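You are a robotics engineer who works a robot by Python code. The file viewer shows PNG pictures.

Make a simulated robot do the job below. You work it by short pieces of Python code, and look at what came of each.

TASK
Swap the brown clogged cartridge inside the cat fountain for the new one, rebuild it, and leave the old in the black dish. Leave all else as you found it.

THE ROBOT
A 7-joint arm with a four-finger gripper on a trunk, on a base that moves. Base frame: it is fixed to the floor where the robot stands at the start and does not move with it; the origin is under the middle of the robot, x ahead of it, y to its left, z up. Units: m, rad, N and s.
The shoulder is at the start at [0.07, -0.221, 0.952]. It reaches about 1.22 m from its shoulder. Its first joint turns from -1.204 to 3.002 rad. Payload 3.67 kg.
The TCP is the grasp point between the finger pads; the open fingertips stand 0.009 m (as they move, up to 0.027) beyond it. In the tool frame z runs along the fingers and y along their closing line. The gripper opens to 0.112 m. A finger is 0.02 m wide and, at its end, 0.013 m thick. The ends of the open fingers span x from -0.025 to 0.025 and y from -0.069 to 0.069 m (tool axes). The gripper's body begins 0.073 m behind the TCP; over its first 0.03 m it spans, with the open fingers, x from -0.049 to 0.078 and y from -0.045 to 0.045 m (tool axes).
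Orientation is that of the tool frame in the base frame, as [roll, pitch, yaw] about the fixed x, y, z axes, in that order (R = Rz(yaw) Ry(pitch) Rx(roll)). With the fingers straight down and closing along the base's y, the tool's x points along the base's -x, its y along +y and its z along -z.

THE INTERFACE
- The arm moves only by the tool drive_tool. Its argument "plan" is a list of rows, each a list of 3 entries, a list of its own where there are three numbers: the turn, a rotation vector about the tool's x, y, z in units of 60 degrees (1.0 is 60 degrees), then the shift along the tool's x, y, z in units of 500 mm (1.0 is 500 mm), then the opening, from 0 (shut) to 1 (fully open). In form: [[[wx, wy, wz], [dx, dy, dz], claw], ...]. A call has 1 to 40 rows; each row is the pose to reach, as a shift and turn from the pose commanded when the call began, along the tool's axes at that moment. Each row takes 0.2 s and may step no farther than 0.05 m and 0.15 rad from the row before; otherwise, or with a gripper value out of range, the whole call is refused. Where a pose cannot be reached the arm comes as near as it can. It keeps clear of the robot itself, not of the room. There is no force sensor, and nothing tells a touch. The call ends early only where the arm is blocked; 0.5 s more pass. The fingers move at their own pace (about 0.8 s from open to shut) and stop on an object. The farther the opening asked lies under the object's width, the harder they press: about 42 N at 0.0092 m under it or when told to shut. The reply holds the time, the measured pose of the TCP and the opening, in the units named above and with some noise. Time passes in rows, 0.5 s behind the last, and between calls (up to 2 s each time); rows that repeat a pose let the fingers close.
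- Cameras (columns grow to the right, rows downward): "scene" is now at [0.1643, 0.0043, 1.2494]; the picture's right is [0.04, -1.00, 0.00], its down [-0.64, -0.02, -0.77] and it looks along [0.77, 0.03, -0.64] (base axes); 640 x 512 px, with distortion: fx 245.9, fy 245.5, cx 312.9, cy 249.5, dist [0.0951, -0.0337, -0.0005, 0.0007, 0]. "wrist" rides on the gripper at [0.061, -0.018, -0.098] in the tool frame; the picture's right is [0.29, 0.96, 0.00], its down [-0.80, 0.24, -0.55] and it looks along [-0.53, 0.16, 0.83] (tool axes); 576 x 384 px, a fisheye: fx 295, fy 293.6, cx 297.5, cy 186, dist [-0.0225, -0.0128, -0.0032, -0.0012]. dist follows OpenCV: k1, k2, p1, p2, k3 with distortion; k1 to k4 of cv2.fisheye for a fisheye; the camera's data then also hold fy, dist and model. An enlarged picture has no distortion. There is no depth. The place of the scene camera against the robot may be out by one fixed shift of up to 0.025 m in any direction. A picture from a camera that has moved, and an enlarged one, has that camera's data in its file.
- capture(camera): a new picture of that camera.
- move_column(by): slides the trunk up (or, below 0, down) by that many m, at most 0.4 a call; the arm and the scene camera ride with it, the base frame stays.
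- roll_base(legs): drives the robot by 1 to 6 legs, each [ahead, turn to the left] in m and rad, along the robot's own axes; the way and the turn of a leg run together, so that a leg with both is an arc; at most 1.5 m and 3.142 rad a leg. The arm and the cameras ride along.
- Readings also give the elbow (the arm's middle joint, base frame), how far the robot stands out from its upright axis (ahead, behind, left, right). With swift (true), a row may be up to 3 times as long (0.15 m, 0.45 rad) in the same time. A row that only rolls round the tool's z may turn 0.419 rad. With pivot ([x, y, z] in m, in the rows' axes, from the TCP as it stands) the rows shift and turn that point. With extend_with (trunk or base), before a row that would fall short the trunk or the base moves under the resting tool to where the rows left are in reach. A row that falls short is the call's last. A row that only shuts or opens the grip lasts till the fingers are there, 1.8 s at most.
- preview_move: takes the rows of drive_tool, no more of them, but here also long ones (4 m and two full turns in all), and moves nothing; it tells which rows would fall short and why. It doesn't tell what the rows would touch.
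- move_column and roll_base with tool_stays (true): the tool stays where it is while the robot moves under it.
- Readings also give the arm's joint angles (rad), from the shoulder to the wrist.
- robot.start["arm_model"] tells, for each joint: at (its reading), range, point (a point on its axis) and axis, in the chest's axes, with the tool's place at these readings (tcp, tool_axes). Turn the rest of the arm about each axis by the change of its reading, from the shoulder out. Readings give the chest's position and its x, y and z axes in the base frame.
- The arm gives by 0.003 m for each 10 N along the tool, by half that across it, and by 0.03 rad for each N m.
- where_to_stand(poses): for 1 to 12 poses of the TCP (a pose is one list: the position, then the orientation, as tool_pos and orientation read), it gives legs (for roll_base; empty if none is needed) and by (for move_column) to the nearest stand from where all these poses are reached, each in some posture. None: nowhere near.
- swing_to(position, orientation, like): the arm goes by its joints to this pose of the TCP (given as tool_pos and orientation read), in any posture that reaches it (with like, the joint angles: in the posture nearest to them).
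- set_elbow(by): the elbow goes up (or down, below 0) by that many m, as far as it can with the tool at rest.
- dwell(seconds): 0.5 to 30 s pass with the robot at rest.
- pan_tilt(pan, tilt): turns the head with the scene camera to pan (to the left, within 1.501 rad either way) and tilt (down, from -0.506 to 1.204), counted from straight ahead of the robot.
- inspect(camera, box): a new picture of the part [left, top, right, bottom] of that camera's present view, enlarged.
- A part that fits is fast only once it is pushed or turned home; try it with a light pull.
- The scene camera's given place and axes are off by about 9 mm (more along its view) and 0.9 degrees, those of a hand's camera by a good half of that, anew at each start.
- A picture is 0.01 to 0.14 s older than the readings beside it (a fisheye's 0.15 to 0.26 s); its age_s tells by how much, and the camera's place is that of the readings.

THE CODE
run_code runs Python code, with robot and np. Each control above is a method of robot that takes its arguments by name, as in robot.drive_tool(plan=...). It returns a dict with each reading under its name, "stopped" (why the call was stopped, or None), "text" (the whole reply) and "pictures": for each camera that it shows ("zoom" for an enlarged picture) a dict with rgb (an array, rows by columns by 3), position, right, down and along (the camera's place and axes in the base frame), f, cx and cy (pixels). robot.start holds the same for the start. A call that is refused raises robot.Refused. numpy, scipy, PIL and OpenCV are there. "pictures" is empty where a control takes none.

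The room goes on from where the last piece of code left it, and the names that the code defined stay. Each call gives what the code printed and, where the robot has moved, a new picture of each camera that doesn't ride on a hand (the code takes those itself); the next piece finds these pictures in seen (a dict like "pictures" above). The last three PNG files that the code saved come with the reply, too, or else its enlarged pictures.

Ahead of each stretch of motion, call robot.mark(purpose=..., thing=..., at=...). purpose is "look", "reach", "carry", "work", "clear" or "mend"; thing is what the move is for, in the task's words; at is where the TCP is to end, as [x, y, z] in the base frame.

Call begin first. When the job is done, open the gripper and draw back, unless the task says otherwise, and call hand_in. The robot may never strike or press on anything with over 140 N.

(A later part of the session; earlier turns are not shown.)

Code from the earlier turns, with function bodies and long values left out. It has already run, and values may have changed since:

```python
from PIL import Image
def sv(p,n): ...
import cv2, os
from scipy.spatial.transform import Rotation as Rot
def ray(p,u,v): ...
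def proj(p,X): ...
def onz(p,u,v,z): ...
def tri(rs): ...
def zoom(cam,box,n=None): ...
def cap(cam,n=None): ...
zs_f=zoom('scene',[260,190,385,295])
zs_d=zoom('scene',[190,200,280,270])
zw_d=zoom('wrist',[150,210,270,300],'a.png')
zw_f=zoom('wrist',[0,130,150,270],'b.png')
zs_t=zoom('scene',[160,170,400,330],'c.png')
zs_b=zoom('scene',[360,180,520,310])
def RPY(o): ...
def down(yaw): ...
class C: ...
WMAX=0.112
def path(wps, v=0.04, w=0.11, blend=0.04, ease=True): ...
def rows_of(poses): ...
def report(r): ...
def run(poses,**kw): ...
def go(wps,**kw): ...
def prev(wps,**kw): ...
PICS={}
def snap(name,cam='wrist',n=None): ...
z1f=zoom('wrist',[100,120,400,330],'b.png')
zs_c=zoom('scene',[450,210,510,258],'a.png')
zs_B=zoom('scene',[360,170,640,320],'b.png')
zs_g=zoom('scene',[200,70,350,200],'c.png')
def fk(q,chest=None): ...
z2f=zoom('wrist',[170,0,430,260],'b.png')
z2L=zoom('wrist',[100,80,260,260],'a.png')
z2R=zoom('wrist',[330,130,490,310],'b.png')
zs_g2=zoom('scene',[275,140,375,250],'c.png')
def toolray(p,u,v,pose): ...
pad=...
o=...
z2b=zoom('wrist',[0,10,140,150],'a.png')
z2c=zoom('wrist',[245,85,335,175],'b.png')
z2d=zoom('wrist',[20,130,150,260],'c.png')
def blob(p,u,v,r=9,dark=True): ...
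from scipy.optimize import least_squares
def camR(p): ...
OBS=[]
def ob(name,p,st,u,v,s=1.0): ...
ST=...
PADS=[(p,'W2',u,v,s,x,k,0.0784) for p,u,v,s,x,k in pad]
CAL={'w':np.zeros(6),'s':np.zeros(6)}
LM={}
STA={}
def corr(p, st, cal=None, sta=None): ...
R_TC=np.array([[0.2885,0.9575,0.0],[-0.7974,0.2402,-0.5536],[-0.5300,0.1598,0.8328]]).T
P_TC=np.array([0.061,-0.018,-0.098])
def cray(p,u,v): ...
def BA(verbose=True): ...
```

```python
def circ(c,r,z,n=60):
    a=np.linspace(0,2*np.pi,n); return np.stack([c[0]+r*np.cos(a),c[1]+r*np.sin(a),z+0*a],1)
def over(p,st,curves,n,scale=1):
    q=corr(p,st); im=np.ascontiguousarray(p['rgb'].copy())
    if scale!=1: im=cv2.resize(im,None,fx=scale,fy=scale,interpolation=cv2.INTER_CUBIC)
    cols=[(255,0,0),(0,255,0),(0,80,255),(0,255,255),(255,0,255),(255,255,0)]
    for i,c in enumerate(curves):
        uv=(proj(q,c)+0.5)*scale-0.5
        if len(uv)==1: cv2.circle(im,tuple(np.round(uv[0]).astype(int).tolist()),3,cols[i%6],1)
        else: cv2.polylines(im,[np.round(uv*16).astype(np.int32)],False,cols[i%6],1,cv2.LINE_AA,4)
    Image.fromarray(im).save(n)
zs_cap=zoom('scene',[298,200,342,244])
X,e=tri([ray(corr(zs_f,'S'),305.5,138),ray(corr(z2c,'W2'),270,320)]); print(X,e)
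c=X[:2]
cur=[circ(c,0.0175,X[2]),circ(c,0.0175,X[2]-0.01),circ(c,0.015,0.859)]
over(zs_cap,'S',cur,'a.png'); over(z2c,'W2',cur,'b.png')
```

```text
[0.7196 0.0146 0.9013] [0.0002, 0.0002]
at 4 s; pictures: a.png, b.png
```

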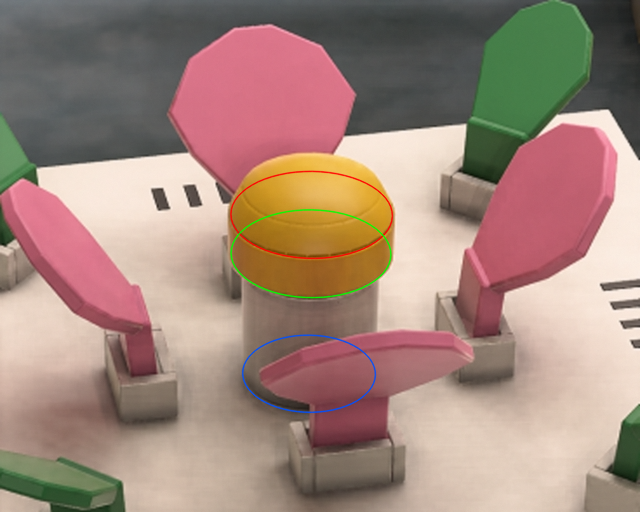

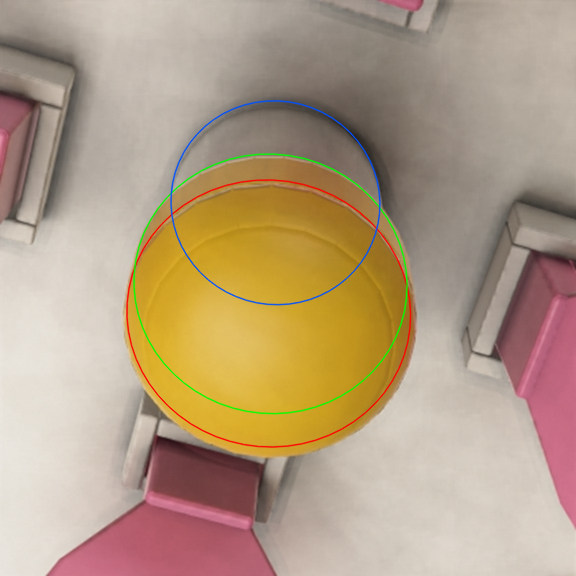

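```python
def ortho(p,st,z,x0,x1,y0,y1,res,n,grid=0.05):
    q=corr(p,st); xs=np.arange(x1,x0,-res); ys=np.arange(y1,y0,-res)
    XX,YY=np.meshgrid(xs,ys,indexing='ij'); P=np.stack([XX.ravel(),YY.ravel(),np.full(XX.size,z)],1)
    uv=proj(q,P).reshape(len(xs),len(ys),2).astype(np.float32)
    im=cv2.remap(p['rgb'],uv[...,0],uv[...,1],cv2.INTER_CUBIC); ov=im.copy()
    if grid:
        for x in np.arange(np.ceil(x0/grid)*grid,x1,grid):
            r=int(round((x1-x)/res)); cv2.line(ov,(0,r),(im.shape[1],r),(255,0,0),1); cv2.putText(im,'%.2f'%x,(2,r-2),0,0.35,(255,0,0),1)
        for y in np.arange(np.ceil(y0/grid)*grid,y1,grid):
            r=int(round((y1-y)/res)); cv2.line(ov,(r,0),(r,im.shape[0]),(255,0,0),1); cv2.putText(im,'%.2f'%y,(r+1,10),0,0.33,(255,0,0),1)
        im=cv2.addWeighted(im,0.75,ov,0.25,0)
    if n: Image.fromarray(im).save(n)
    return im
ortho(zs_B,'S',0.762,0.5,1.2,-0.8,-0.1,0.0009,'a.png')
ortho(zs_t,'S',0.755,0.5,1.1,-0.2,0.45,0.0009,'b.png')
for n,a,b in [('Lknee1',(zs_cap,150,322),(z2c,570,292)),('Lknee2',(zs_cap,137,287),(z2c,523,398)),('Lsock',(zs_cap,177,383),(z2c,515,203)),('Ltip',(zs_cap,12,183),(z2f,408,375))]:
    X,e=tri([ray(corr(a[0],'S'),*a[1:]),ray(corr(b[0],'W2'),*b[1:])]); print(n,X,e,Rot.from_euler('z',-0.222).apply(X-[0.7197,0.0146,0]))
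for a,b in [('lidNL','lidFL'),('lidNR','lidNL'),('bar5','bar0')]:
    d=LM[b]-LM[a];print(np.arctan2(d[1],d[0])%(np.pi/2))
```

```text
Lknee1 [0.7025 0.0497 0.8843] [0.0007, 0.0007] [-0.009   0.0381  0.8843]
Lknee2 [0.7192 0.0535 0.8821] [0.0007, 0.0007] [0.0081 0.038  0.8821]
Lsock [0.6999 0.0425 0.8693] [0.0009, 0.0009] [-0.0131  0.0315  0.8693]
Ltip [0.6996 0.0752 0.9192] [0.0019, 0.0019] [-0.0063  0.0636  0.9192]
0.2172266418256725
0.22719073616550745
0.2226016442672787
at 4 s; pictures: a.png, b.png
```

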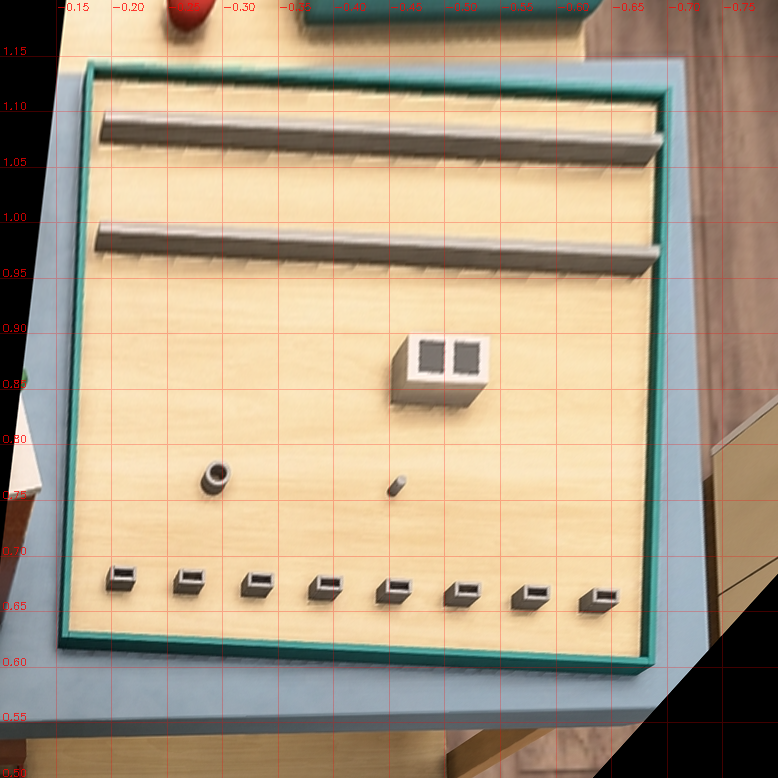

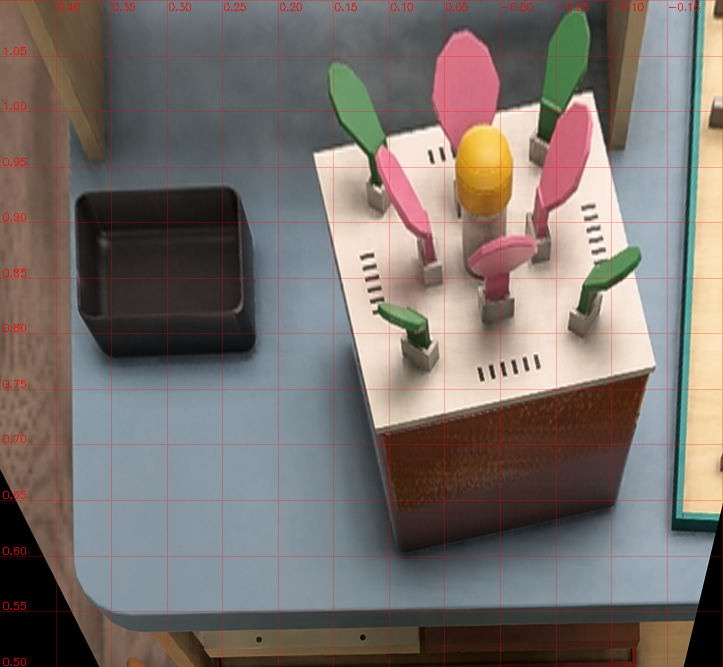

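```python
def toolpt(pose,x): return np.array(pose['tool_pos'])+RPY(pose['orientation']).apply(x)
def hit_tool_x(p,st,u,v,pose,x):
    o,d=toolray(corr(p,st),u,v,pose); return o+d*(x-o[0])/d[0]
for n,p,uv,x,pose in [('Ltip',zs_g2,(216,265),0.023,'W2'),('Rtip',zs_g2,(415,247),0.023,'W2'),('Lkn',zs_g2,(201,161),0.026,'W2'),('Rkn',zs_g2,(438,139),0.026,'W2'),('Lpiv',zs_g2,(257,37),0.03,'W2'),('Rpiv',zs_g2,(392,26),0.03,'W2'),
  ('Ltip',zs_g,(166,483),0.023,'W1'),('Rtip',zs_g,(433,468),0.023,'W1'),('Lkn',zs_g,(125,365),0.026,'W1'),('Rkn',zs_g,(445,352),0.026,'W1'),('Lpiv',zs_g,(193,237),0.03,'W1'),('Rpiv',zs_g,(351,231),0.03,'W1')]:
    print(pose,n,hit_tool_x(p,'S',*uv,PICS[pose],x)*1e3)
for yaw in [0.222,-0.04]:
    prev([([0.85,-0.3,1.0],down(yaw),None),([1.022,-0.31,0.90],None,None),([1.022,-0.31,0.80],None,None)])
```

```text
W2 Ltip [23.     47.3077 22.6759]
W2 Rtip [ 23.     -46.9176  23.1288]
W2 Lkn [ 26.      52.9634 -28.0521]
W2 Rkn [ 26.     -51.9202 -29.3532]
W2 Lpiv [ 30.      29.399  -78.8043]
W2 Rpiv [ 30.     -26.1703 -79.7023]
W1 Ltip [23.     56.6078 15.2485]
W1 Rtip [ 23.     -54.4389  15.3734]
W1 Lkn [ 26.      61.8625 -35.4821]
W1 Rkn [ 26.     -60.2764 -34.7289]
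W1 Lpiv [ 30.      28.2095 -80.7737]
W1 Rpiv [ 30.     -27.1463 -80.8966]
would fall short: row 15, 16, 17, 18, 19 (row 15: joint 7 at its end (1 is at the shoulder); short by 0.013 m and 0.0 rad; another posture of the arm reaches the last pose; with extend_with the robot looks for a place from which the rows are in reach)
every row is in reach
at 4 s; pictures: scene
```

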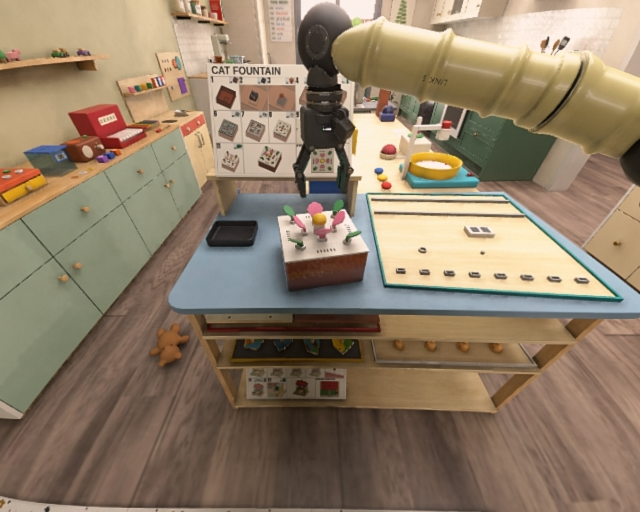

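```python
def tipz(w):
    dx=w/2-0.015; return 0.027-(0.0557-np.sqrt(0.0557**2-dx*dx))
GOBS=[]  # scene sightings of symmetric gripper features: (pic,station,pose,name,uvL,uvR)
for p,pose,L in [(zs_g2,'W2',[('kn',(201,161),(438,139)),('piv',(257,37),(392,26))]),(zs_g,'W1',[('kn',(125,365),(445,352)),('piv',(193,237),(351,231))])]:
    for n,a,b in L: GOBS.append((p,'S',pose,n,a,b))
def BA(verbose=True):
    names=sorted({o[0] for o in OBS if sum(1 for k in OBS if k[0]==o[0])>1}); sts=sorted({o[2] for o in OBS})
    O=[o for o in OBS if o[0] in names]
    X0=[LM[n] if n in LM else tri([ray(o[1],o[3],o[4]) for o in O if o[0]==n])[0] for n in names]
    cr=np.array([cray(o[1],o[3],o[4]) for o in O]); Rs=np.array([camR(o[1]) for o in O]); Ps=np.array([o[1]['position'] for o in O])
    sig=np.array([max(o[5]/o[1]['f'],0.0005) for o in O]); isS=np.array([o[2][0]=='S' for o in O]); si=np.array([sts.index(o[2]) for o in O]); ni=np.array([names.index(o[0]) for o in O])
    pr=np.array([cray(a[0],a[2],a[3]) for a in PADS])
    ns=len(sts)
    def f(x):
        w,s=x[:6],x[6:12]; st=x[12:12+6*ns].reshape(-1,6); X=x[12+6*ns:12+6*ns+3*len(names)].reshape(-1,3); g=x[12+6*ns+3*len(names):]
        c=np.where(isS[:,None],s,w)
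        d=Rot.from_rotvec(st[si,:3]).apply(np.einsum('nij,nj->ni',Rs,Rot.from_rotvec(c[:,:3]).apply(cr)))
        o=Ps+np.einsum('nij,nj->ni',Rs,c[:,3:])+st[si,3:]
        D=X[ni]-o; D/=np.linalg.norm(D,axis=1)[:,None]
        r=[(np.cross(D,d)/sig[:,None]).ravel()]
        oc=P_TC+R_TC@w[3:]; dd=Rot.from_rotvec(w[:3]).apply(pr)@R_TC.T
        Xp=np.array([[np.sign(a[5])*(g[0] if abs(a[5])>0.01 else g[1]),a[4]*(a[7]/2+g[2]),tipz(a[7])+g[4]-(0 if a[6]=='t' else g[3])] for a in PADS])
        D=Xp-oc; D/=np.linalg.norm(D,axis=1)[:,None]
        r.append((np.cross(D,dd)/0.004).ravel())
        r+= [w[:3]/0.008,w[3:]/0.004,s[:3]/0.012,s[3:]/0.015,(st[:,:3]/0.0012).ravel(),(st[:,3:]/0.0006).ravel(),[(g[0]-0.0245)/0.0006,(g[1]-0.0055)/0.001,g[2]/0.004,(g[4]+0.001)/0.0015]]
        return np.concatenate(r)
    x0=np.concatenate([CAL['w'],CAL['s'],np.zeros(6*ns),np.ravel(X0),[0.024,0.006,0,0.045,0]])
    S=least_squares(f,x0,loss='soft_l1',f_scale=2.0,x_scale=0.001); x=S.x
    CAL['w']=x[:6];CAL['s']=x[6:12]
    for i,s in enumerate(sts): STA[s]=x[12+6*i:18+6*i]
    for i,n in enumerate(names): LM[n]=x[12+6*ns+3*i:15+6*ns+3*i]
    r=f(x); e=np.linalg.norm(r[:3*len(O)].reshape(-1,3),axis=1)
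    cov=np.sqrt(np.diag(np.linalg.pinv(S.jac.T@S.jac)))
    if verbose:
        print('wrist',CAL['w'],'sd',cov[:6],'\ncam in tool',P_TC+R_TC@x[3:6],'\nscene',CAL['s'],'\npad',x[12+6*ns+3*len(names):])
        print('rms',np.sqrt((e**2).mean()),'bad',[(o[0],o[2],round(k,1)) for o,k in zip(O,e) if k>2.5])
        print('pad res',np.linalg.norm(r[3*len(O):3*len(O)+3*len(PADS)].reshape(-1,3),axis=1).round(1))
        print({s:(STA[s]*1e3).round(1).tolist() for s in sts})
BA()
print(tri([ray(corr(zs_f,'S'),305.5,138),ray(corr(z2c,'W2'),270,320)]))
for n in ['lidNL','lidFL','lidNR','pin','cFL']: print(n,LM[n])
for n,p,uv,x,pose in [('Ltip',zs_g2,(216,265),0.023,'W2'),('Rtip',zs_g2,(415,247),0.023,'W2'),('Ltip',zs_g,(166,483),0.023,'W1'),('Rtip',zs_g,(433,468),0.023,'W1')]:
    print(pose,n,hit_tool_x(p,'S',*uv,PICS[pose],x)*1e3)
```

```text
wrist [ 0.0163  0.0051  0.0015  0.002  -0.0022 -0.0034] sd [0.0055 0.0034 0.0024 0.0005 0.0011 0.0029] 
cam in tool [ 0.0651 -0.0172 -0.0996] 
scene [ 0.0038  0.0068  0.0075 -0.009  -0.0049  0.0225] 
pad [ 0.0242  0.0055  0.0028  0.046  -0.0009]
rms 0.34366745321894343 bad []
pad res [1.1 1.4 2.3 1.5 1.  2.5 0.8 1.6 1.8 1.7 1.3 1.2 1.3 1.9]
{'S': [0.0, -0.0, -0.1, 0.0, 0.0, -0.0], 'W0': [-0.3, -0.1, 0.2, 0.0, 0.1, 0.0], 'W1': [-0.0, 0.1, -0.1, -0.1, -0.0, 0.1], 'W2': [0.2, 0.1, 0.2, 0.0, -0.0, -0.0]}
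(array([0.7164, 0.0128, 0.9017]), [0.0002, 0.0002])
lidNL [0.5957 0.0893 0.8596]
lidFL [0.7901 0.1321 0.8593]
lidNR [ 0.6413 -0.1082  0.8587]
pin [ 0.7577 -0.4582  0.7678]
cFL [ 0.8818 -0.461   0.7724]
W2 Ltip [23.     45.9537 23.8968]
W2 Rtip [ 23.     -49.1711  24.3165]
W1 Ltip [23.    56.532 16.23 ]
W1 Rtip [ 23.     -55.7176  16.3027]
at 4 s; pictures: none, as the robot has not moved
```

```python
FY=0.222
robot.mark(purpose='reach',thing='yellow cap of the cat fountain',at=[0.7164,0.0128,0.914])
go([([0.7164,0.0128,0.965],down(FY),0.46),([0.7164,0.0128,0.945],None,0.048/WMAX)],v=0.025)
snap('W3')
z3=zoom('wrist',[190,60,400,270],'a.png')
zs3=zoom('scene',[290,175,355,240],'b.png')
```

```text
t 6.1 pos [0.7177, 0.0115, 0.9433] err mm [ 1.3 -1.3 -1.7] rot err [0.002 0.    0.002] w 0.0484 stop None elbow [0.5283, -0.4252, 1.0897] q [1.859, 0.475, 1.592, 1.695, 1.848, 1.688, -2.124]
at 6 s; pictures: scene, a.png, b.png
```

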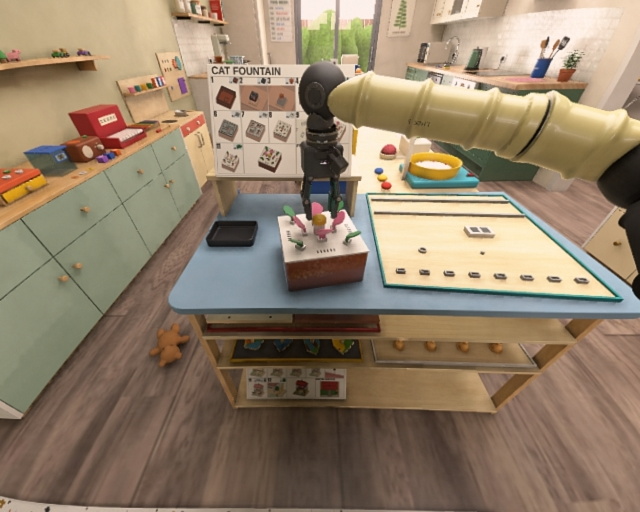

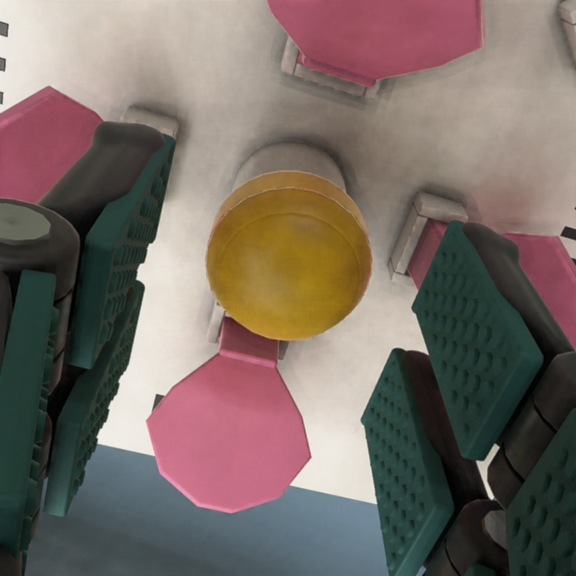

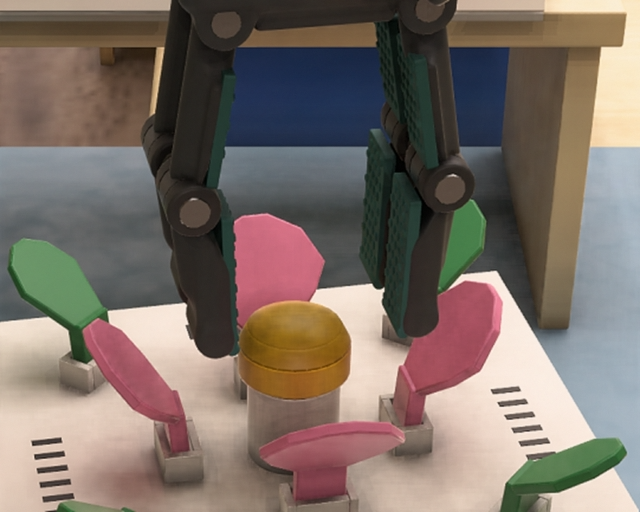

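```python
def padcurves(pose,w,dy=0.0028):
    zt=tipz(w)-0.0009; out=[]
    for s in (-1,1):
        for a,b in ((0.0055,0.0242),(-0.0242,-0.0055)):
            y=s*(w/2+dy); P=np.array([[a,y,zt],[b,y,zt],[b,y,zt-0.046],[a,y,zt-0.046],[a,y,zt]])
            out.append(toolpt(pose,P))
    return out
c=np.array([0.7164,0.0128])
cur=[circ(c,0.018,0.902),circ(c,0.018,0.8915),circ(c,0.015,0.8595)]
over(z3,'W3',cur+padcurves(PICS['W3'],0.048),'a.png',1.5)
over(zs3,'S',cur+padcurves(PICS['W3'],0.048),'b.png',1.5)
```

```text
at 6 s; pictures: a.png, b.png
```

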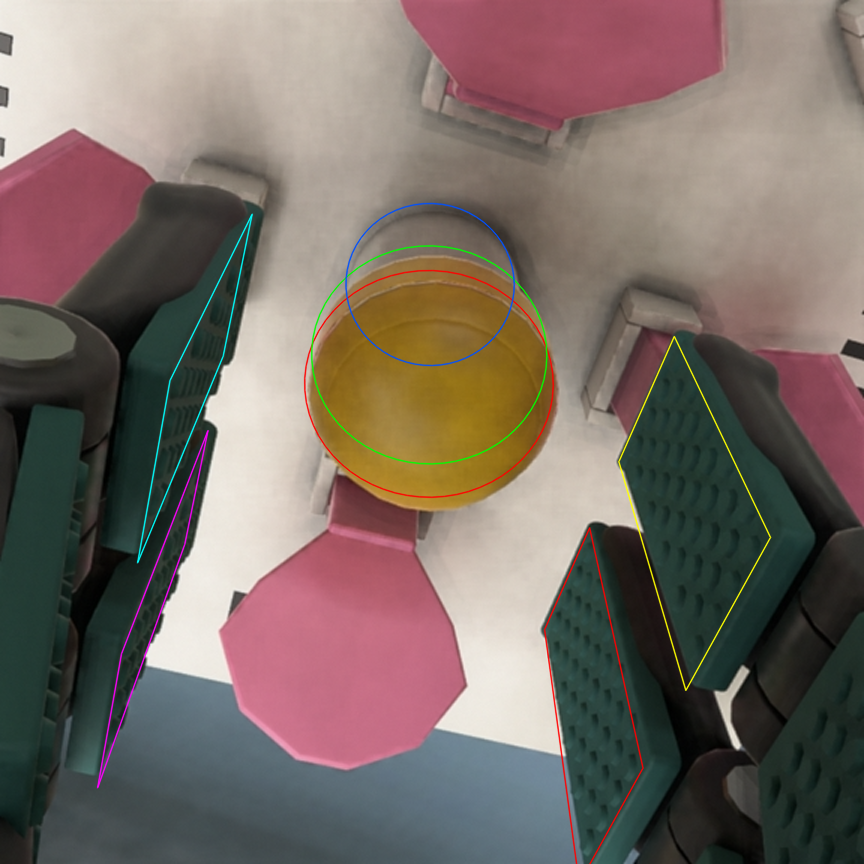

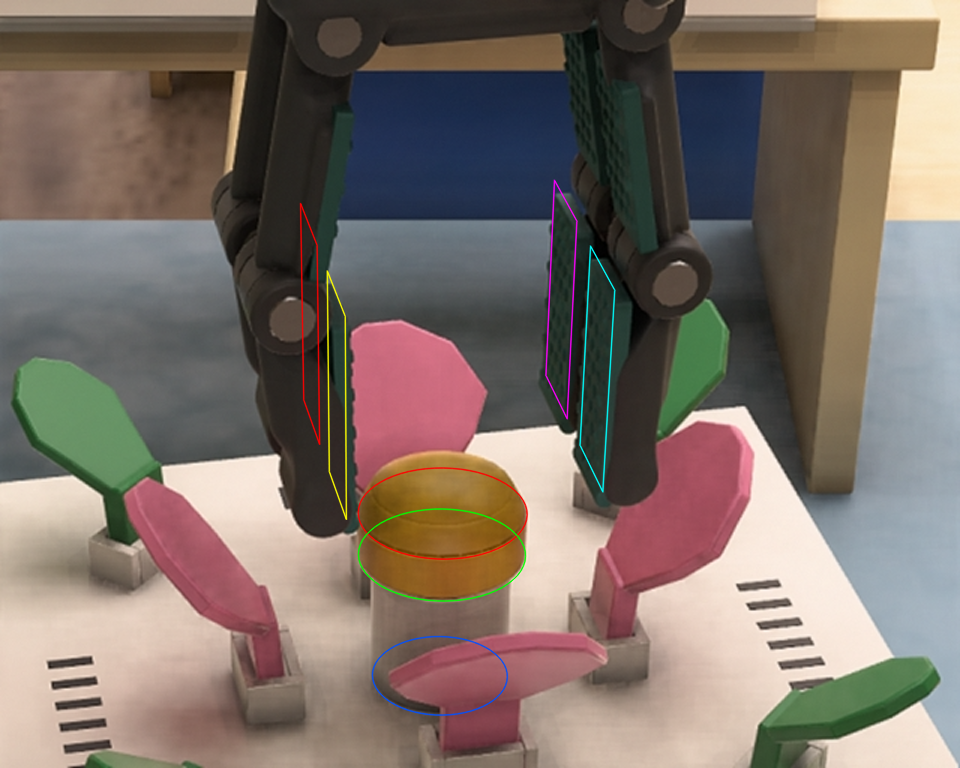

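```python
print(toolray(PICS['W3'],297,186,PICS['W3'])[0])
go([([0.7170,0.0138,0.9155],None,0.046/WMAX)],v=0.015)
def grip(w):
    return run([(C.p,C.R,w/WMAX)])
grip(0.022)
snap('W4')
z4=zoom('wrist',[190,80,400,290],'a.png')
zs4=zoom('scene',[290,185,355,250],'b.png')
```

```text
[ 0.0617 -0.0174 -0.099 ]
t 7.1 pos [0.7169, 0.0131, 0.9161] err mm [-0.1 -0.7  0.6] rot err [0.001 0.002 0.002] w 0.0459 stop None elbow [0.5318, -0.4271, 1.0773] q [1.834, 0.476, 1.571, 1.712, 1.824, 1.656, -2.117]
t 7.9 pos [0.7171, 0.0129, 0.916] err mm [ 0.1 -0.9  0.5] rot err [0.003 0.003 0.002] w 0.0333 stop None elbow [0.5318, -0.4271, 1.0773] q [1.834, 0.478, 1.571, 1.712, 1.824, 1.656, -2.117]
at 8 s; pictures: scene, a.png, b.png
```

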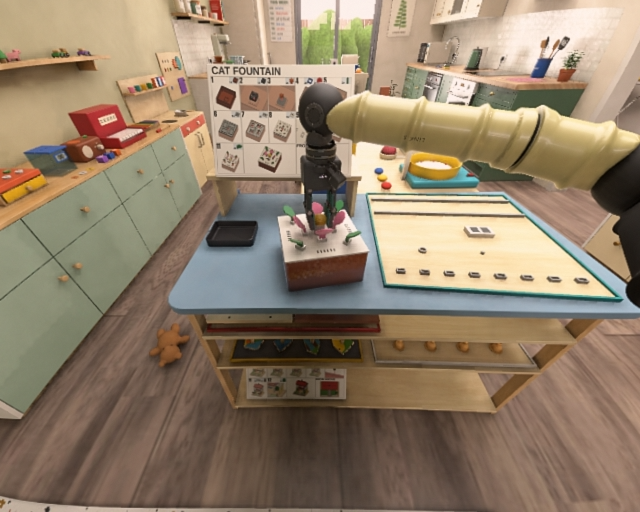

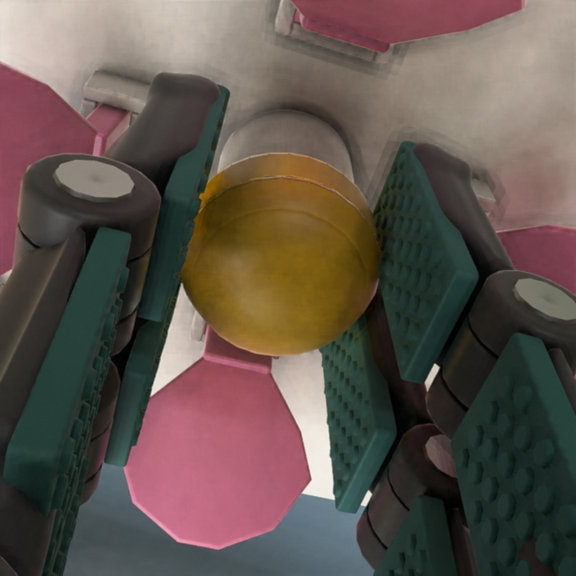

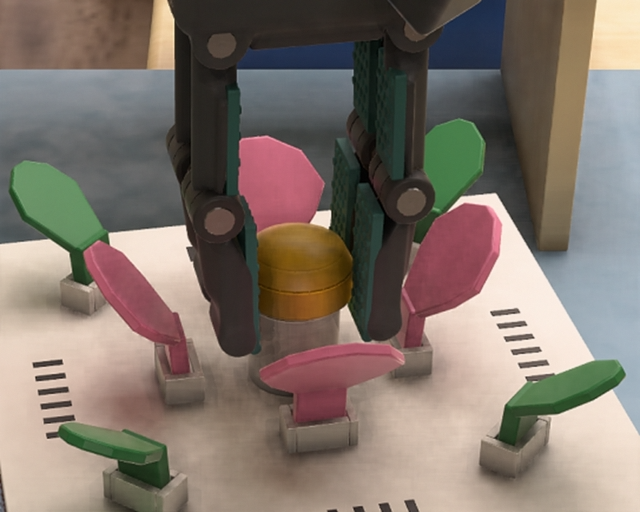

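```python
CAP_HOME=C.p.copy()
robot.mark(purpose='work',thing='yellow cap of the cat fountain',at=[0.717,0.0138,0.965])
go([(C.p+[0,0,0.016],None,None),(C.p+[0,0,0.05],None,None)],v=[0.005,0.015])
snap('W5')
z5=zoom('wrist',[190,60,400,270],'a.png')
zs5=zoom('scene',[285,180,355,250],'b.png')
```

```text
t 9.8 pos [0.7174, 0.0131, 0.9663] err mm [ 0.4 -0.7  0.8] rot err [0.003 0.003 0.002] w 0.0333 stop None elbow [0.5321, -0.4223, 1.099] q [1.878, 0.464, 1.606, 1.672, 1.868, 1.712, -2.129]
at 10 s; pictures: scene, a.png, b.png
```

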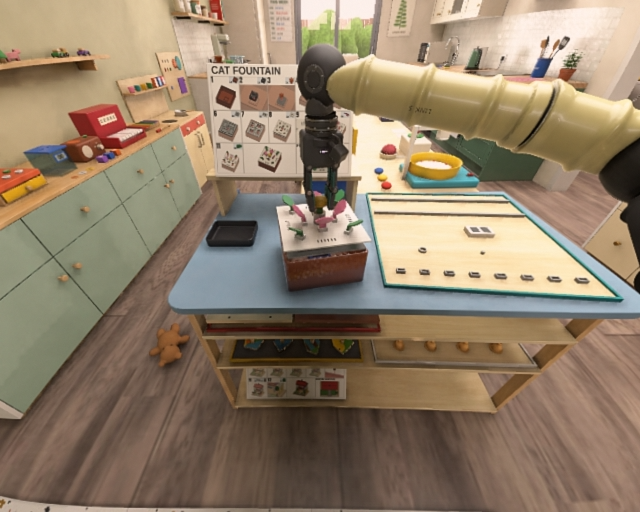

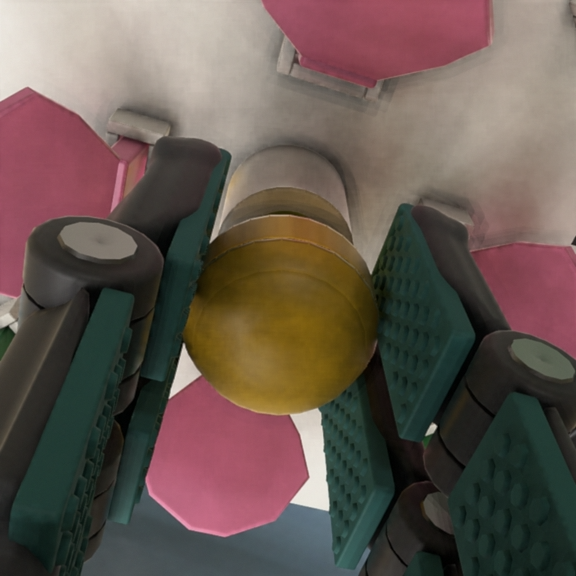

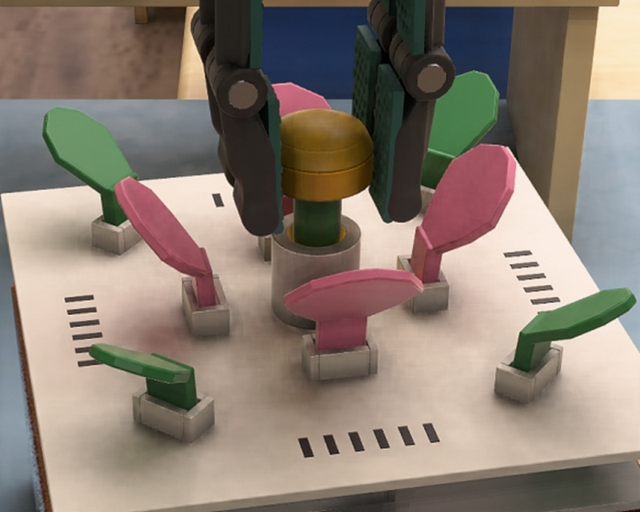

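```python
zs5b=zoom('scene',[265,190,385,295],'a.png')
zs5c=zoom('scene',[280,235,375,275],'b.png')
sv(PICS['W5'],'c.png')
```

```text
at 10 s; pictures: a.png, b.png, c.png
```

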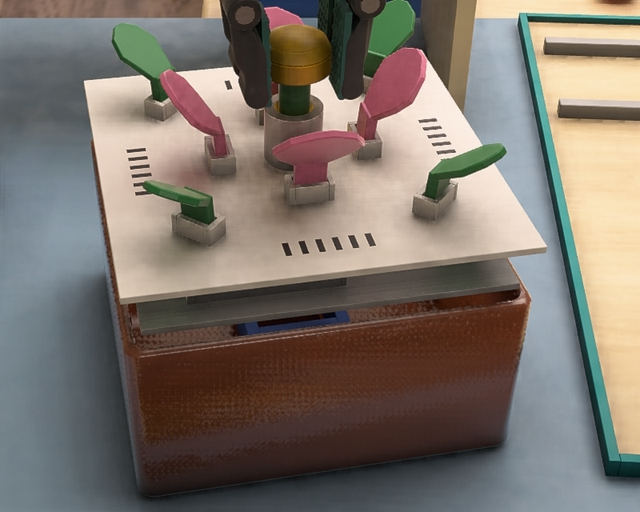

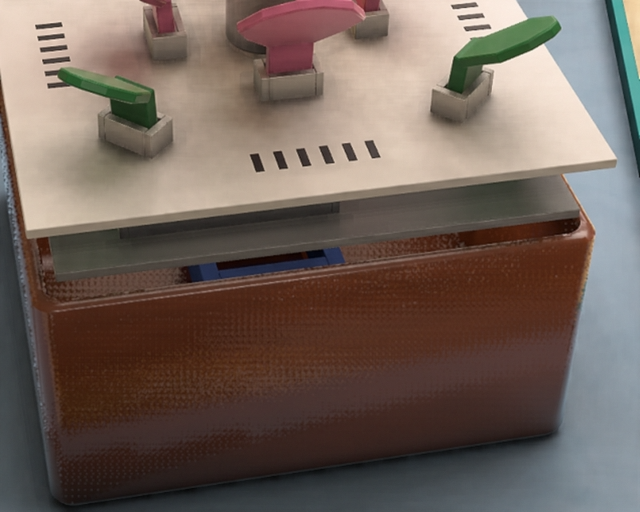

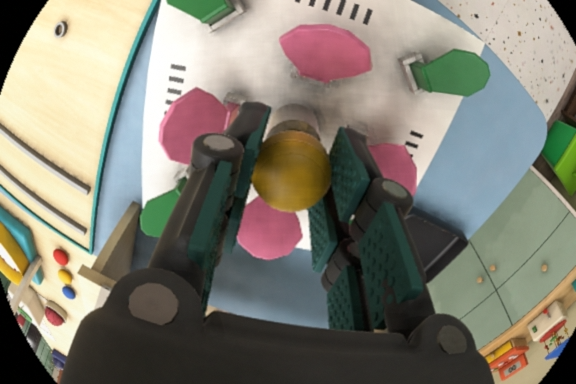

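```python
ims=[zoom('scene',[298,249,342,269]) for i in range(6)]
a=np.mean([p['rgb'].astype(float) for p in ims],0)
Image.fromarray((255*(np.clip(a/140,0,1))**0.7).astype(np.uint8)).save('a.png')
zg=ims[0]
def onvert(p,st,u,v,xy):
    o,d=ray(corr(p,st),u,v); t=(np.array(xy[:2])-o[:2])@d[:2]/(d[:2]@d[:2]); return o+t*d
for n,uv in [('lidNL',(120,299)),('lidNR',(547,249)),('lidFL',(84,80))]:
    print(n,LM[n],onvert(zs5b,'S',*uv,LM[n]))
F0=np.array([0.7164,0.0128,0]); RF=Rot.from_euler('z',FY)
def floc(X): return RF.inv().apply(np.array(X)-F0)
def fw(x): return RF.apply(x)+F0
def onfx(p,st,u,v,x):
    o,d=ray(corr(p,st),u,v); o=floc(o); d=RF.inv().apply(d); return o+d*(x-o[0])/d[0]
for n,uv,x in [('trayL top',(56,275),-0.093),('trayR top',(578,211),-0.093),('trayR bot',(578,218),-0.093),('rimL',(52,311),-0.099),('rimR',(585,236),-0.099),('botL',(62,504),-0.099),('botR',(552,436),-0.099),('pocketL',(121,237),-0.08),('pocketR',(340,212),-0.08),('blueL',(198,281),-0.028),('blueR',(344,262),-0.028)]:
    print(n,onfx(zs5c,'S',*uv,x))
```

```text
lidNL [0.5957 0.0893 0.8596] [0.5958 0.0891 0.8923]
lidNR [ 0.6413 -0.1082  0.8587] [ 0.6411 -0.1089  0.8894]
lidFL [0.7901 0.1321 0.8593] [0.79   0.1328 0.8923]
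trayL top [-0.093   0.0922  0.8651]
trayR top [-0.093  -0.0943  0.8632]
trayR bot [-0.093  -0.0948  0.8599]
rimL [-0.099   0.095   0.8544]
rimR [-0.099  -0.0957  0.8563]
botL [-0.099   0.0978  0.7559]
botR [-0.099  -0.0969  0.7524]
pocketL [-0.08    0.0679  0.8671]
pocketR [-0.08   -0.0102  0.8658]
blueL [-0.028  0.032  0.795]
blueR [-0.028  -0.0282  0.7948]
at 10 s; pictures: a.png
```

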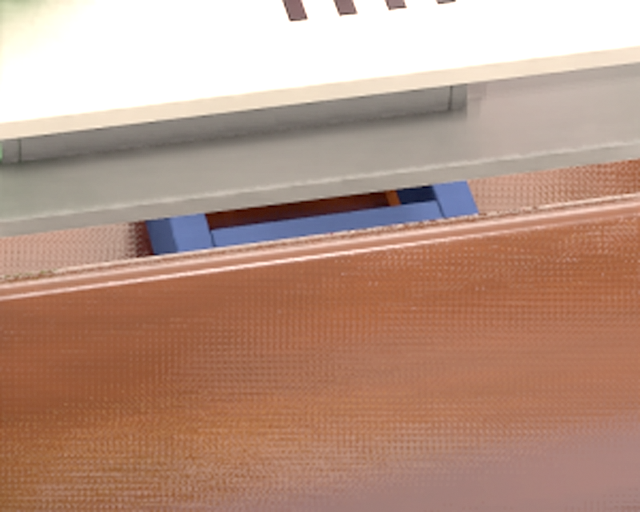

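```python
from scipy.ndimage import map_coordinates, gaussian_filter
def fitcirc(p,st,c0,r,z,angs,span=0.003,fixr=True,verbose=True):
    q=corr(p,st); im=gaussian_filter(p['rgb'].astype(float),(0.8,0.8,0)); pts=[]
    for a in np.radians(angs):
        rr=r+np.linspace(-span,span,61); P=np.stack([c0[0]+rr*np.cos(a),c0[1]+rr*np.sin(a),z+0*rr],1)
        uv=proj(q,P); s=np.stack([map_coordinates(im[...,k],[uv[:,1],uv[:,0]],order=1) for k in range(3)],1)
        g=np.linalg.norm(np.gradient(s,axis=0),axis=1); pts.append(P[np.argmax(g),:2])
    pts=np.array(pts)
    f=lambda x:np.linalg.norm(pts-x[:2],axis=1)-(r if fixr else x[2])
    S=least_squares(f,[c0[0],c0[1],r],loss='soft_l1',f_scale=0.0002)
    if verbose: print(S.x,'res',np.median(abs(S.fun)).round(5))
    return S.x
for n,p,st,dz,dl in [('z2c',z2c,'W2',0,0),('z3',z3,'W3',0,0),('z4',z4,'W4',0,0),('z5',z5,'W5',0.05,0.032)]:
    print(n,PICS[st]['tool_pos'],PICS[st]['position'])
    a=fitcirc(p,st,[0.7175,0.0135],0.018,0.8915+dz,np.arange(150,250,5),0.0016)
    b=fitcirc(p,st,[0.7175,0.0135],0.015,0.8595+dl,np.arange(150,250,5),0.002)
    print('cap-collar mm',(a-b)[:2]*1e3)
c=[0.7175,0.0135]
over(z4,'W4',[circ(c,0.018,0.902),circ(c,0.018,0.8915),circ(c,0.015,0.8595)],'a.png',1.5)
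```

```text
z2c [0.6989, 0.0095, 1.0091] [ 0.6447 -0.0234  1.106 ]
[0.7171 0.0136 0.018 ] res 8e-05
[0.717  0.0138 0.015 ] res 0.00016
cap-collar mm [ 0.0729 -0.1542]
z3 [0.7177, 0.0115, 0.9433] [ 0.6614 -0.0193  1.0423]
[0.7175 0.0143 0.018 ] res 0.00011
[0.7176 0.0146 0.015 ] res 0.00019
cap-collar mm [-0.0978 -0.2701]
z4 [0.7171, 0.0129, 0.916] [ 0.6635 -0.019   1.0132]
[0.7186 0.0128 0.018 ] res 0.00011
[0.7183 0.0133 0.015 ] res 0.00016
cap-collar mm [ 0.2922 -0.4272]
z5 [0.7174, 0.0131, 0.9663] [ 0.6628 -0.0184  1.0637]
[0.718  0.0131 0.018 ] res 8e-05
[0.717  0.0131 0.015 ] res 0.0003
cap-collar mm [ 1.0669 -0.0488]
at 10 s; pictures: a.png
```

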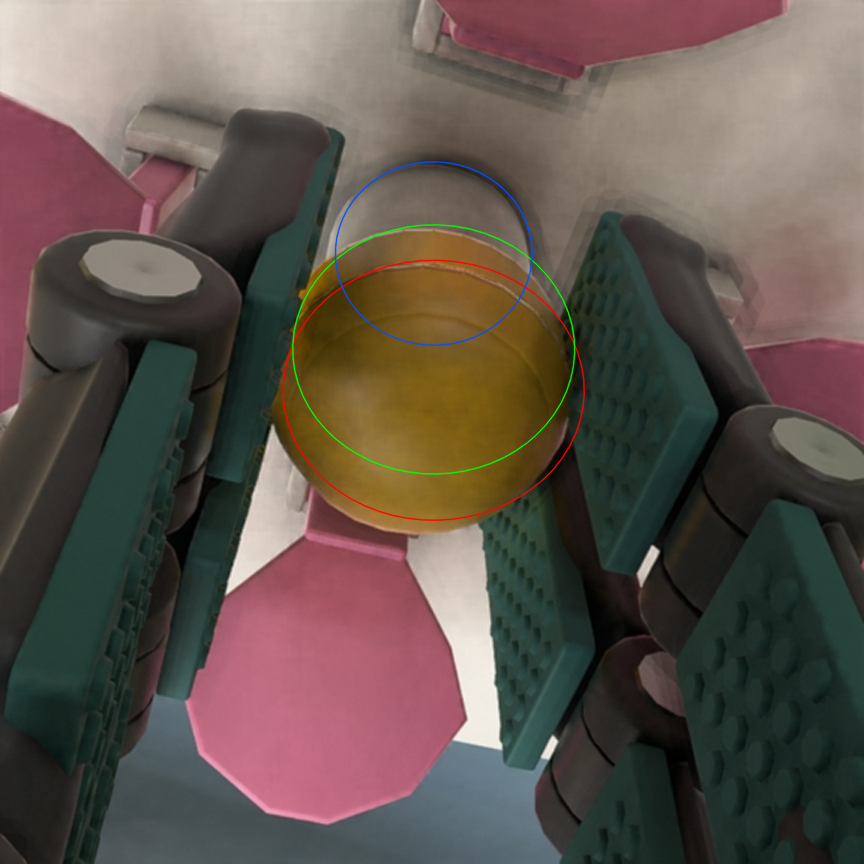

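```python
robot.mark(purpose='mend',thing='pump, tray and lid of the cat fountain',at=list(CAP_HOME))
go([(CAP_HOME+[0,0,0.029],None,None)],v=0.005)
snap('W6')
z6=zoom('wrist',[190,60,400,270],'a.png')
zs6=zoom('scene',[265,190,385,295],'b.png')
```

```text
t 11.6 pos [0.7163, 0.0131, 0.9458] err mm [-0.7 -0.7  1.3] rot err [0.004 0.001 0.002] w 0.0333 stop None elbow [0.5269, -0.4254, 1.0919] q [1.862, 0.471, 1.593, 1.693, 1.852, 1.689, -2.122]
at 12 s; pictures: scene, a.png, b.png
```

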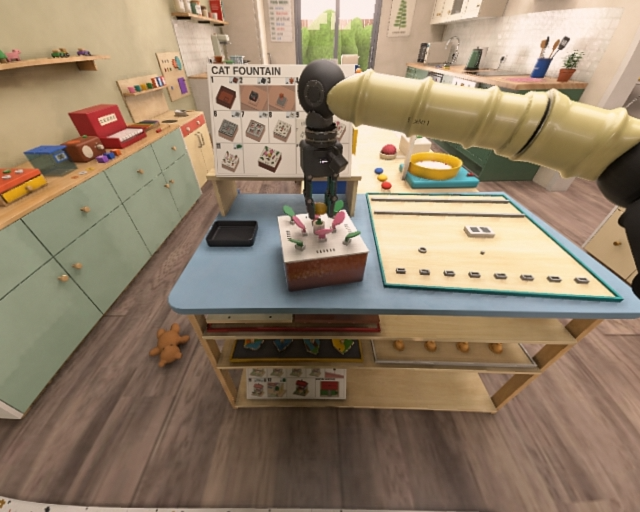

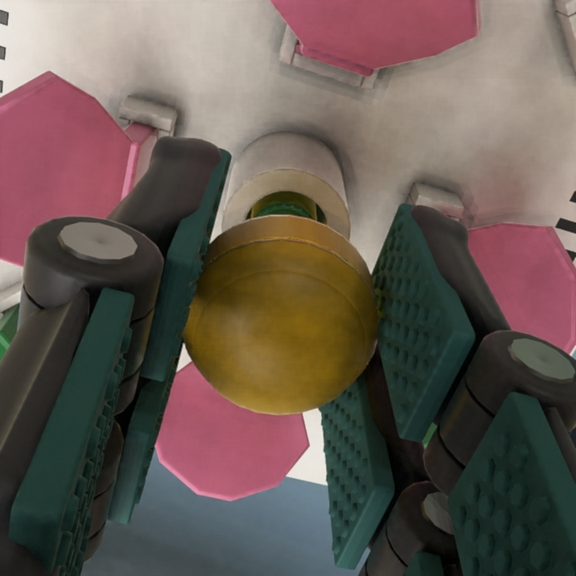

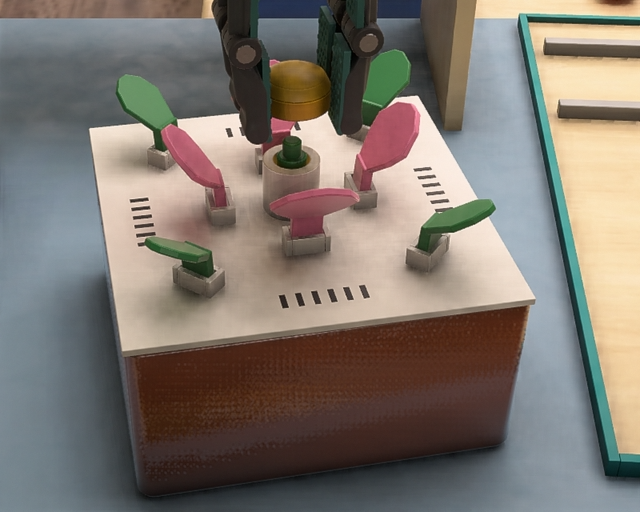

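```python
zs6c=zoom('scene',[298,195,342,239])
for n,uv in [('lidNL',(122,352)),('lidNR',(535,299)),('lidFL',(89,128))]:
    print(n,LM[n],onz(corr(zs6,'S'),*uv,LM[n][2]))
c=[0.7168,0.013]
over(zs6c,'S',[circ(c,0.015,0.889),circ(c,0.015,0.8595),circ(c,0.005,0.901),circ(c,0.008,0.890),circ(c,0.018,0.9215)],'a.png',1.5)
sv(zs6c,'b.png')
```

```text
lidNL [0.5957 0.0893 0.8596] [0.5963 0.0907 0.8596]
lidNR [ 0.6413 -0.1082  0.8587] [ 0.6408 -0.1076  0.8587]
lidFL [0.7901 0.1321 0.8593] [0.7916 0.1332 0.8593]
at 12 s; pictures: a.png, b.png
```

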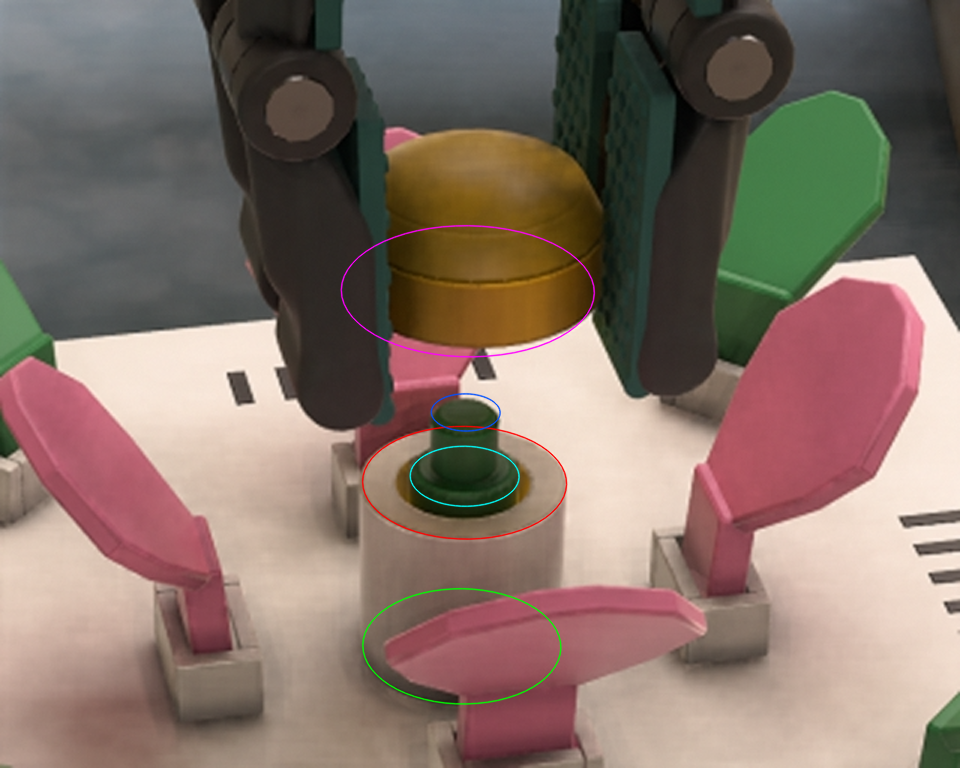

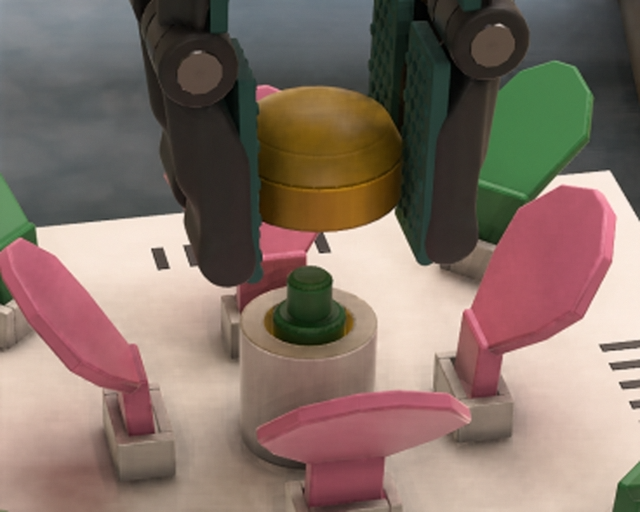

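```python
def tloc(pose,X): return RPY(pose['orientation']).inv().apply(np.array(X)-np.array(pose['tool_pos']))
for a,b in [((403,336),(176,140)),((386,303),(155,238)),((378,288),(144,284)),((361,255),(128,366)),((235,354),(449,223))]:
    X,e=tri([ray(corr(zs3,'S'),*a),ray(corr(z3,'W3'),*b)]); print(tloc(PICS['W3'],X)*1e3,e)
for a,b in [((638/1.5,396/1.5),(230,153)),((386/1.5,423/1.5),(402,204))]:
    X,e=tri([ray(corr(zs6c,'S'),*a),ray(corr(z6,'W6'),*b)]); print(X,tloc(PICS['W6'],X)*1e3,e)
print(LM['ring'],LM['pin'],LM['slot1'])
zs_r=zoom('scene',[402,232,446,268],'a.png')
```

```text
[ 24.4099 -26.5234  28.1901] [0.0009, 0.0009]
[  4.5861 -26.4145  28.1567] [0.0007, 0.0007]
[ -6.4681 -26.7079  29.18  ] [0.0007, 0.0007]
[-26.8354 -26.2737  28.5529] [0.0005, 0.0005]
[24.2821 26.3986 27.5923] [0.0012, 0.0012]
[ 0.6997 -0.0097  0.9151] [ 21.2348 -18.695   30.6501] [0.0015, 0.0015]
[0.6924 0.0246 0.9148] [20.7894 16.4026 31.0215] [0.0007, 0.0007]
[ 0.7653 -0.2951  0.7664] [ 0.7577 -0.4582  0.7678] [ 0.6716 -0.2076  0.7723]
at 12 s; pictures: a.png
```

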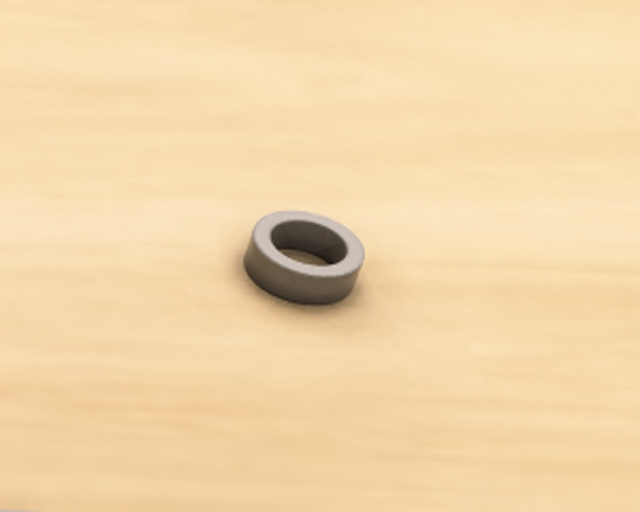

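```python
robot.mark(purpose='carry',thing='yellow cap of the cat fountain',at=[0.7653,-0.2951,0.791])
go([([0.717,0.0138,0.995],None,None),([0.7653,-0.2951,0.985],None,None),([0.7653,-0.2951,0.86],None,None)],v=0.045,blend=0.05)
snap('W7',n='a.png')
z7=zoom('wrist',[220,50,380,210],'b.png')
zs7=zoom('scene',[395,205,465,275],'c.png')
```

```text
t 14.6 pos [0.7643, -0.2968, 0.8587] err mm [-1.  -1.7 -1.3] rot err [0.003 0.003 0.002] w 0.0333 stop None elbow [0.404, -0.6099, 1.03] q [1.817, 0.92, 1.466, 1.717, 1.735, 1.641, -2.567]
at 15 s; pictures: scene, a.png, b.png, c.png
```

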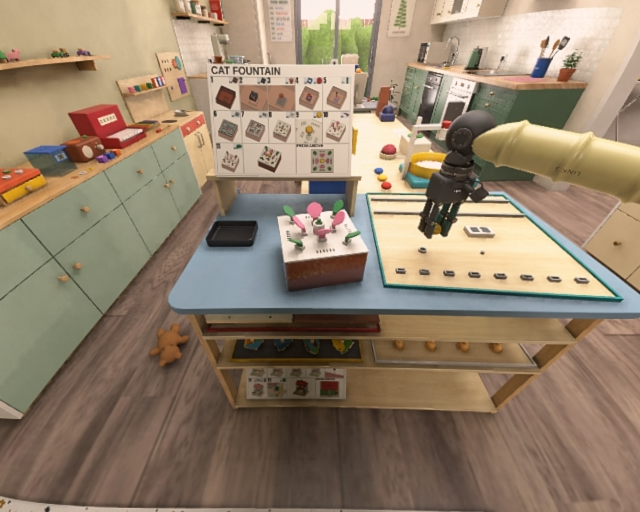

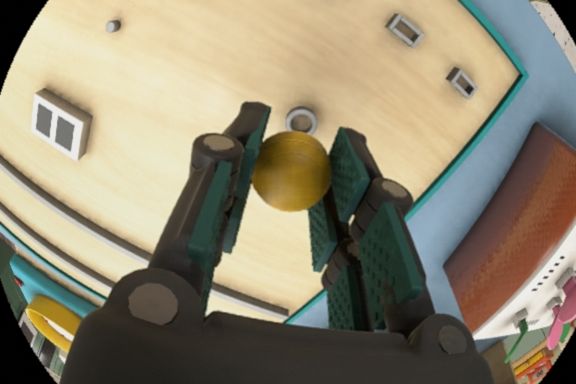

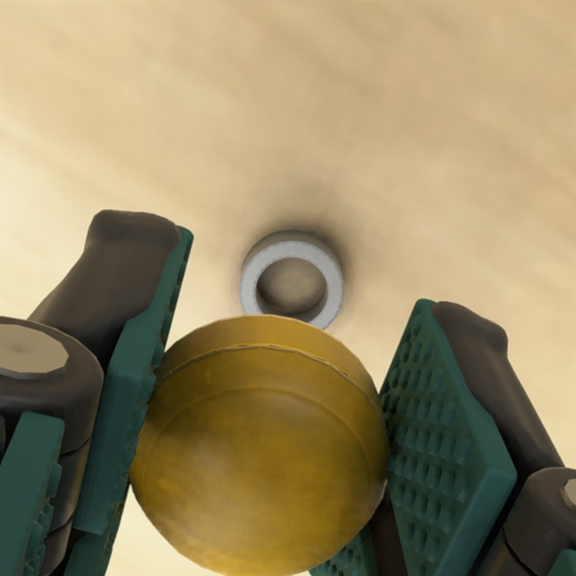

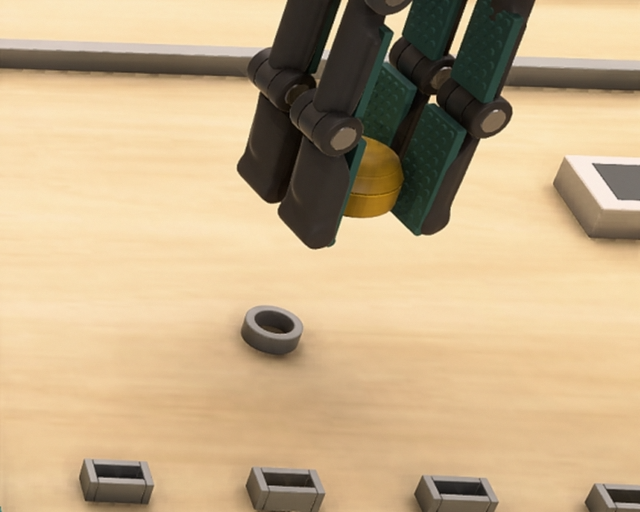

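```python
z7c=zoom('wrist',[15,75,110,170],'a.png')
z7s=zoom('wrist',[370,0,540,130],'b.png')
z7r=zoom('wrist',[195,255,335,340],'c.png')
z7p=zoom('wrist',[85,0,145,60])
```

```text
at 15 s; pictures: a.png, b.png, c.png
```

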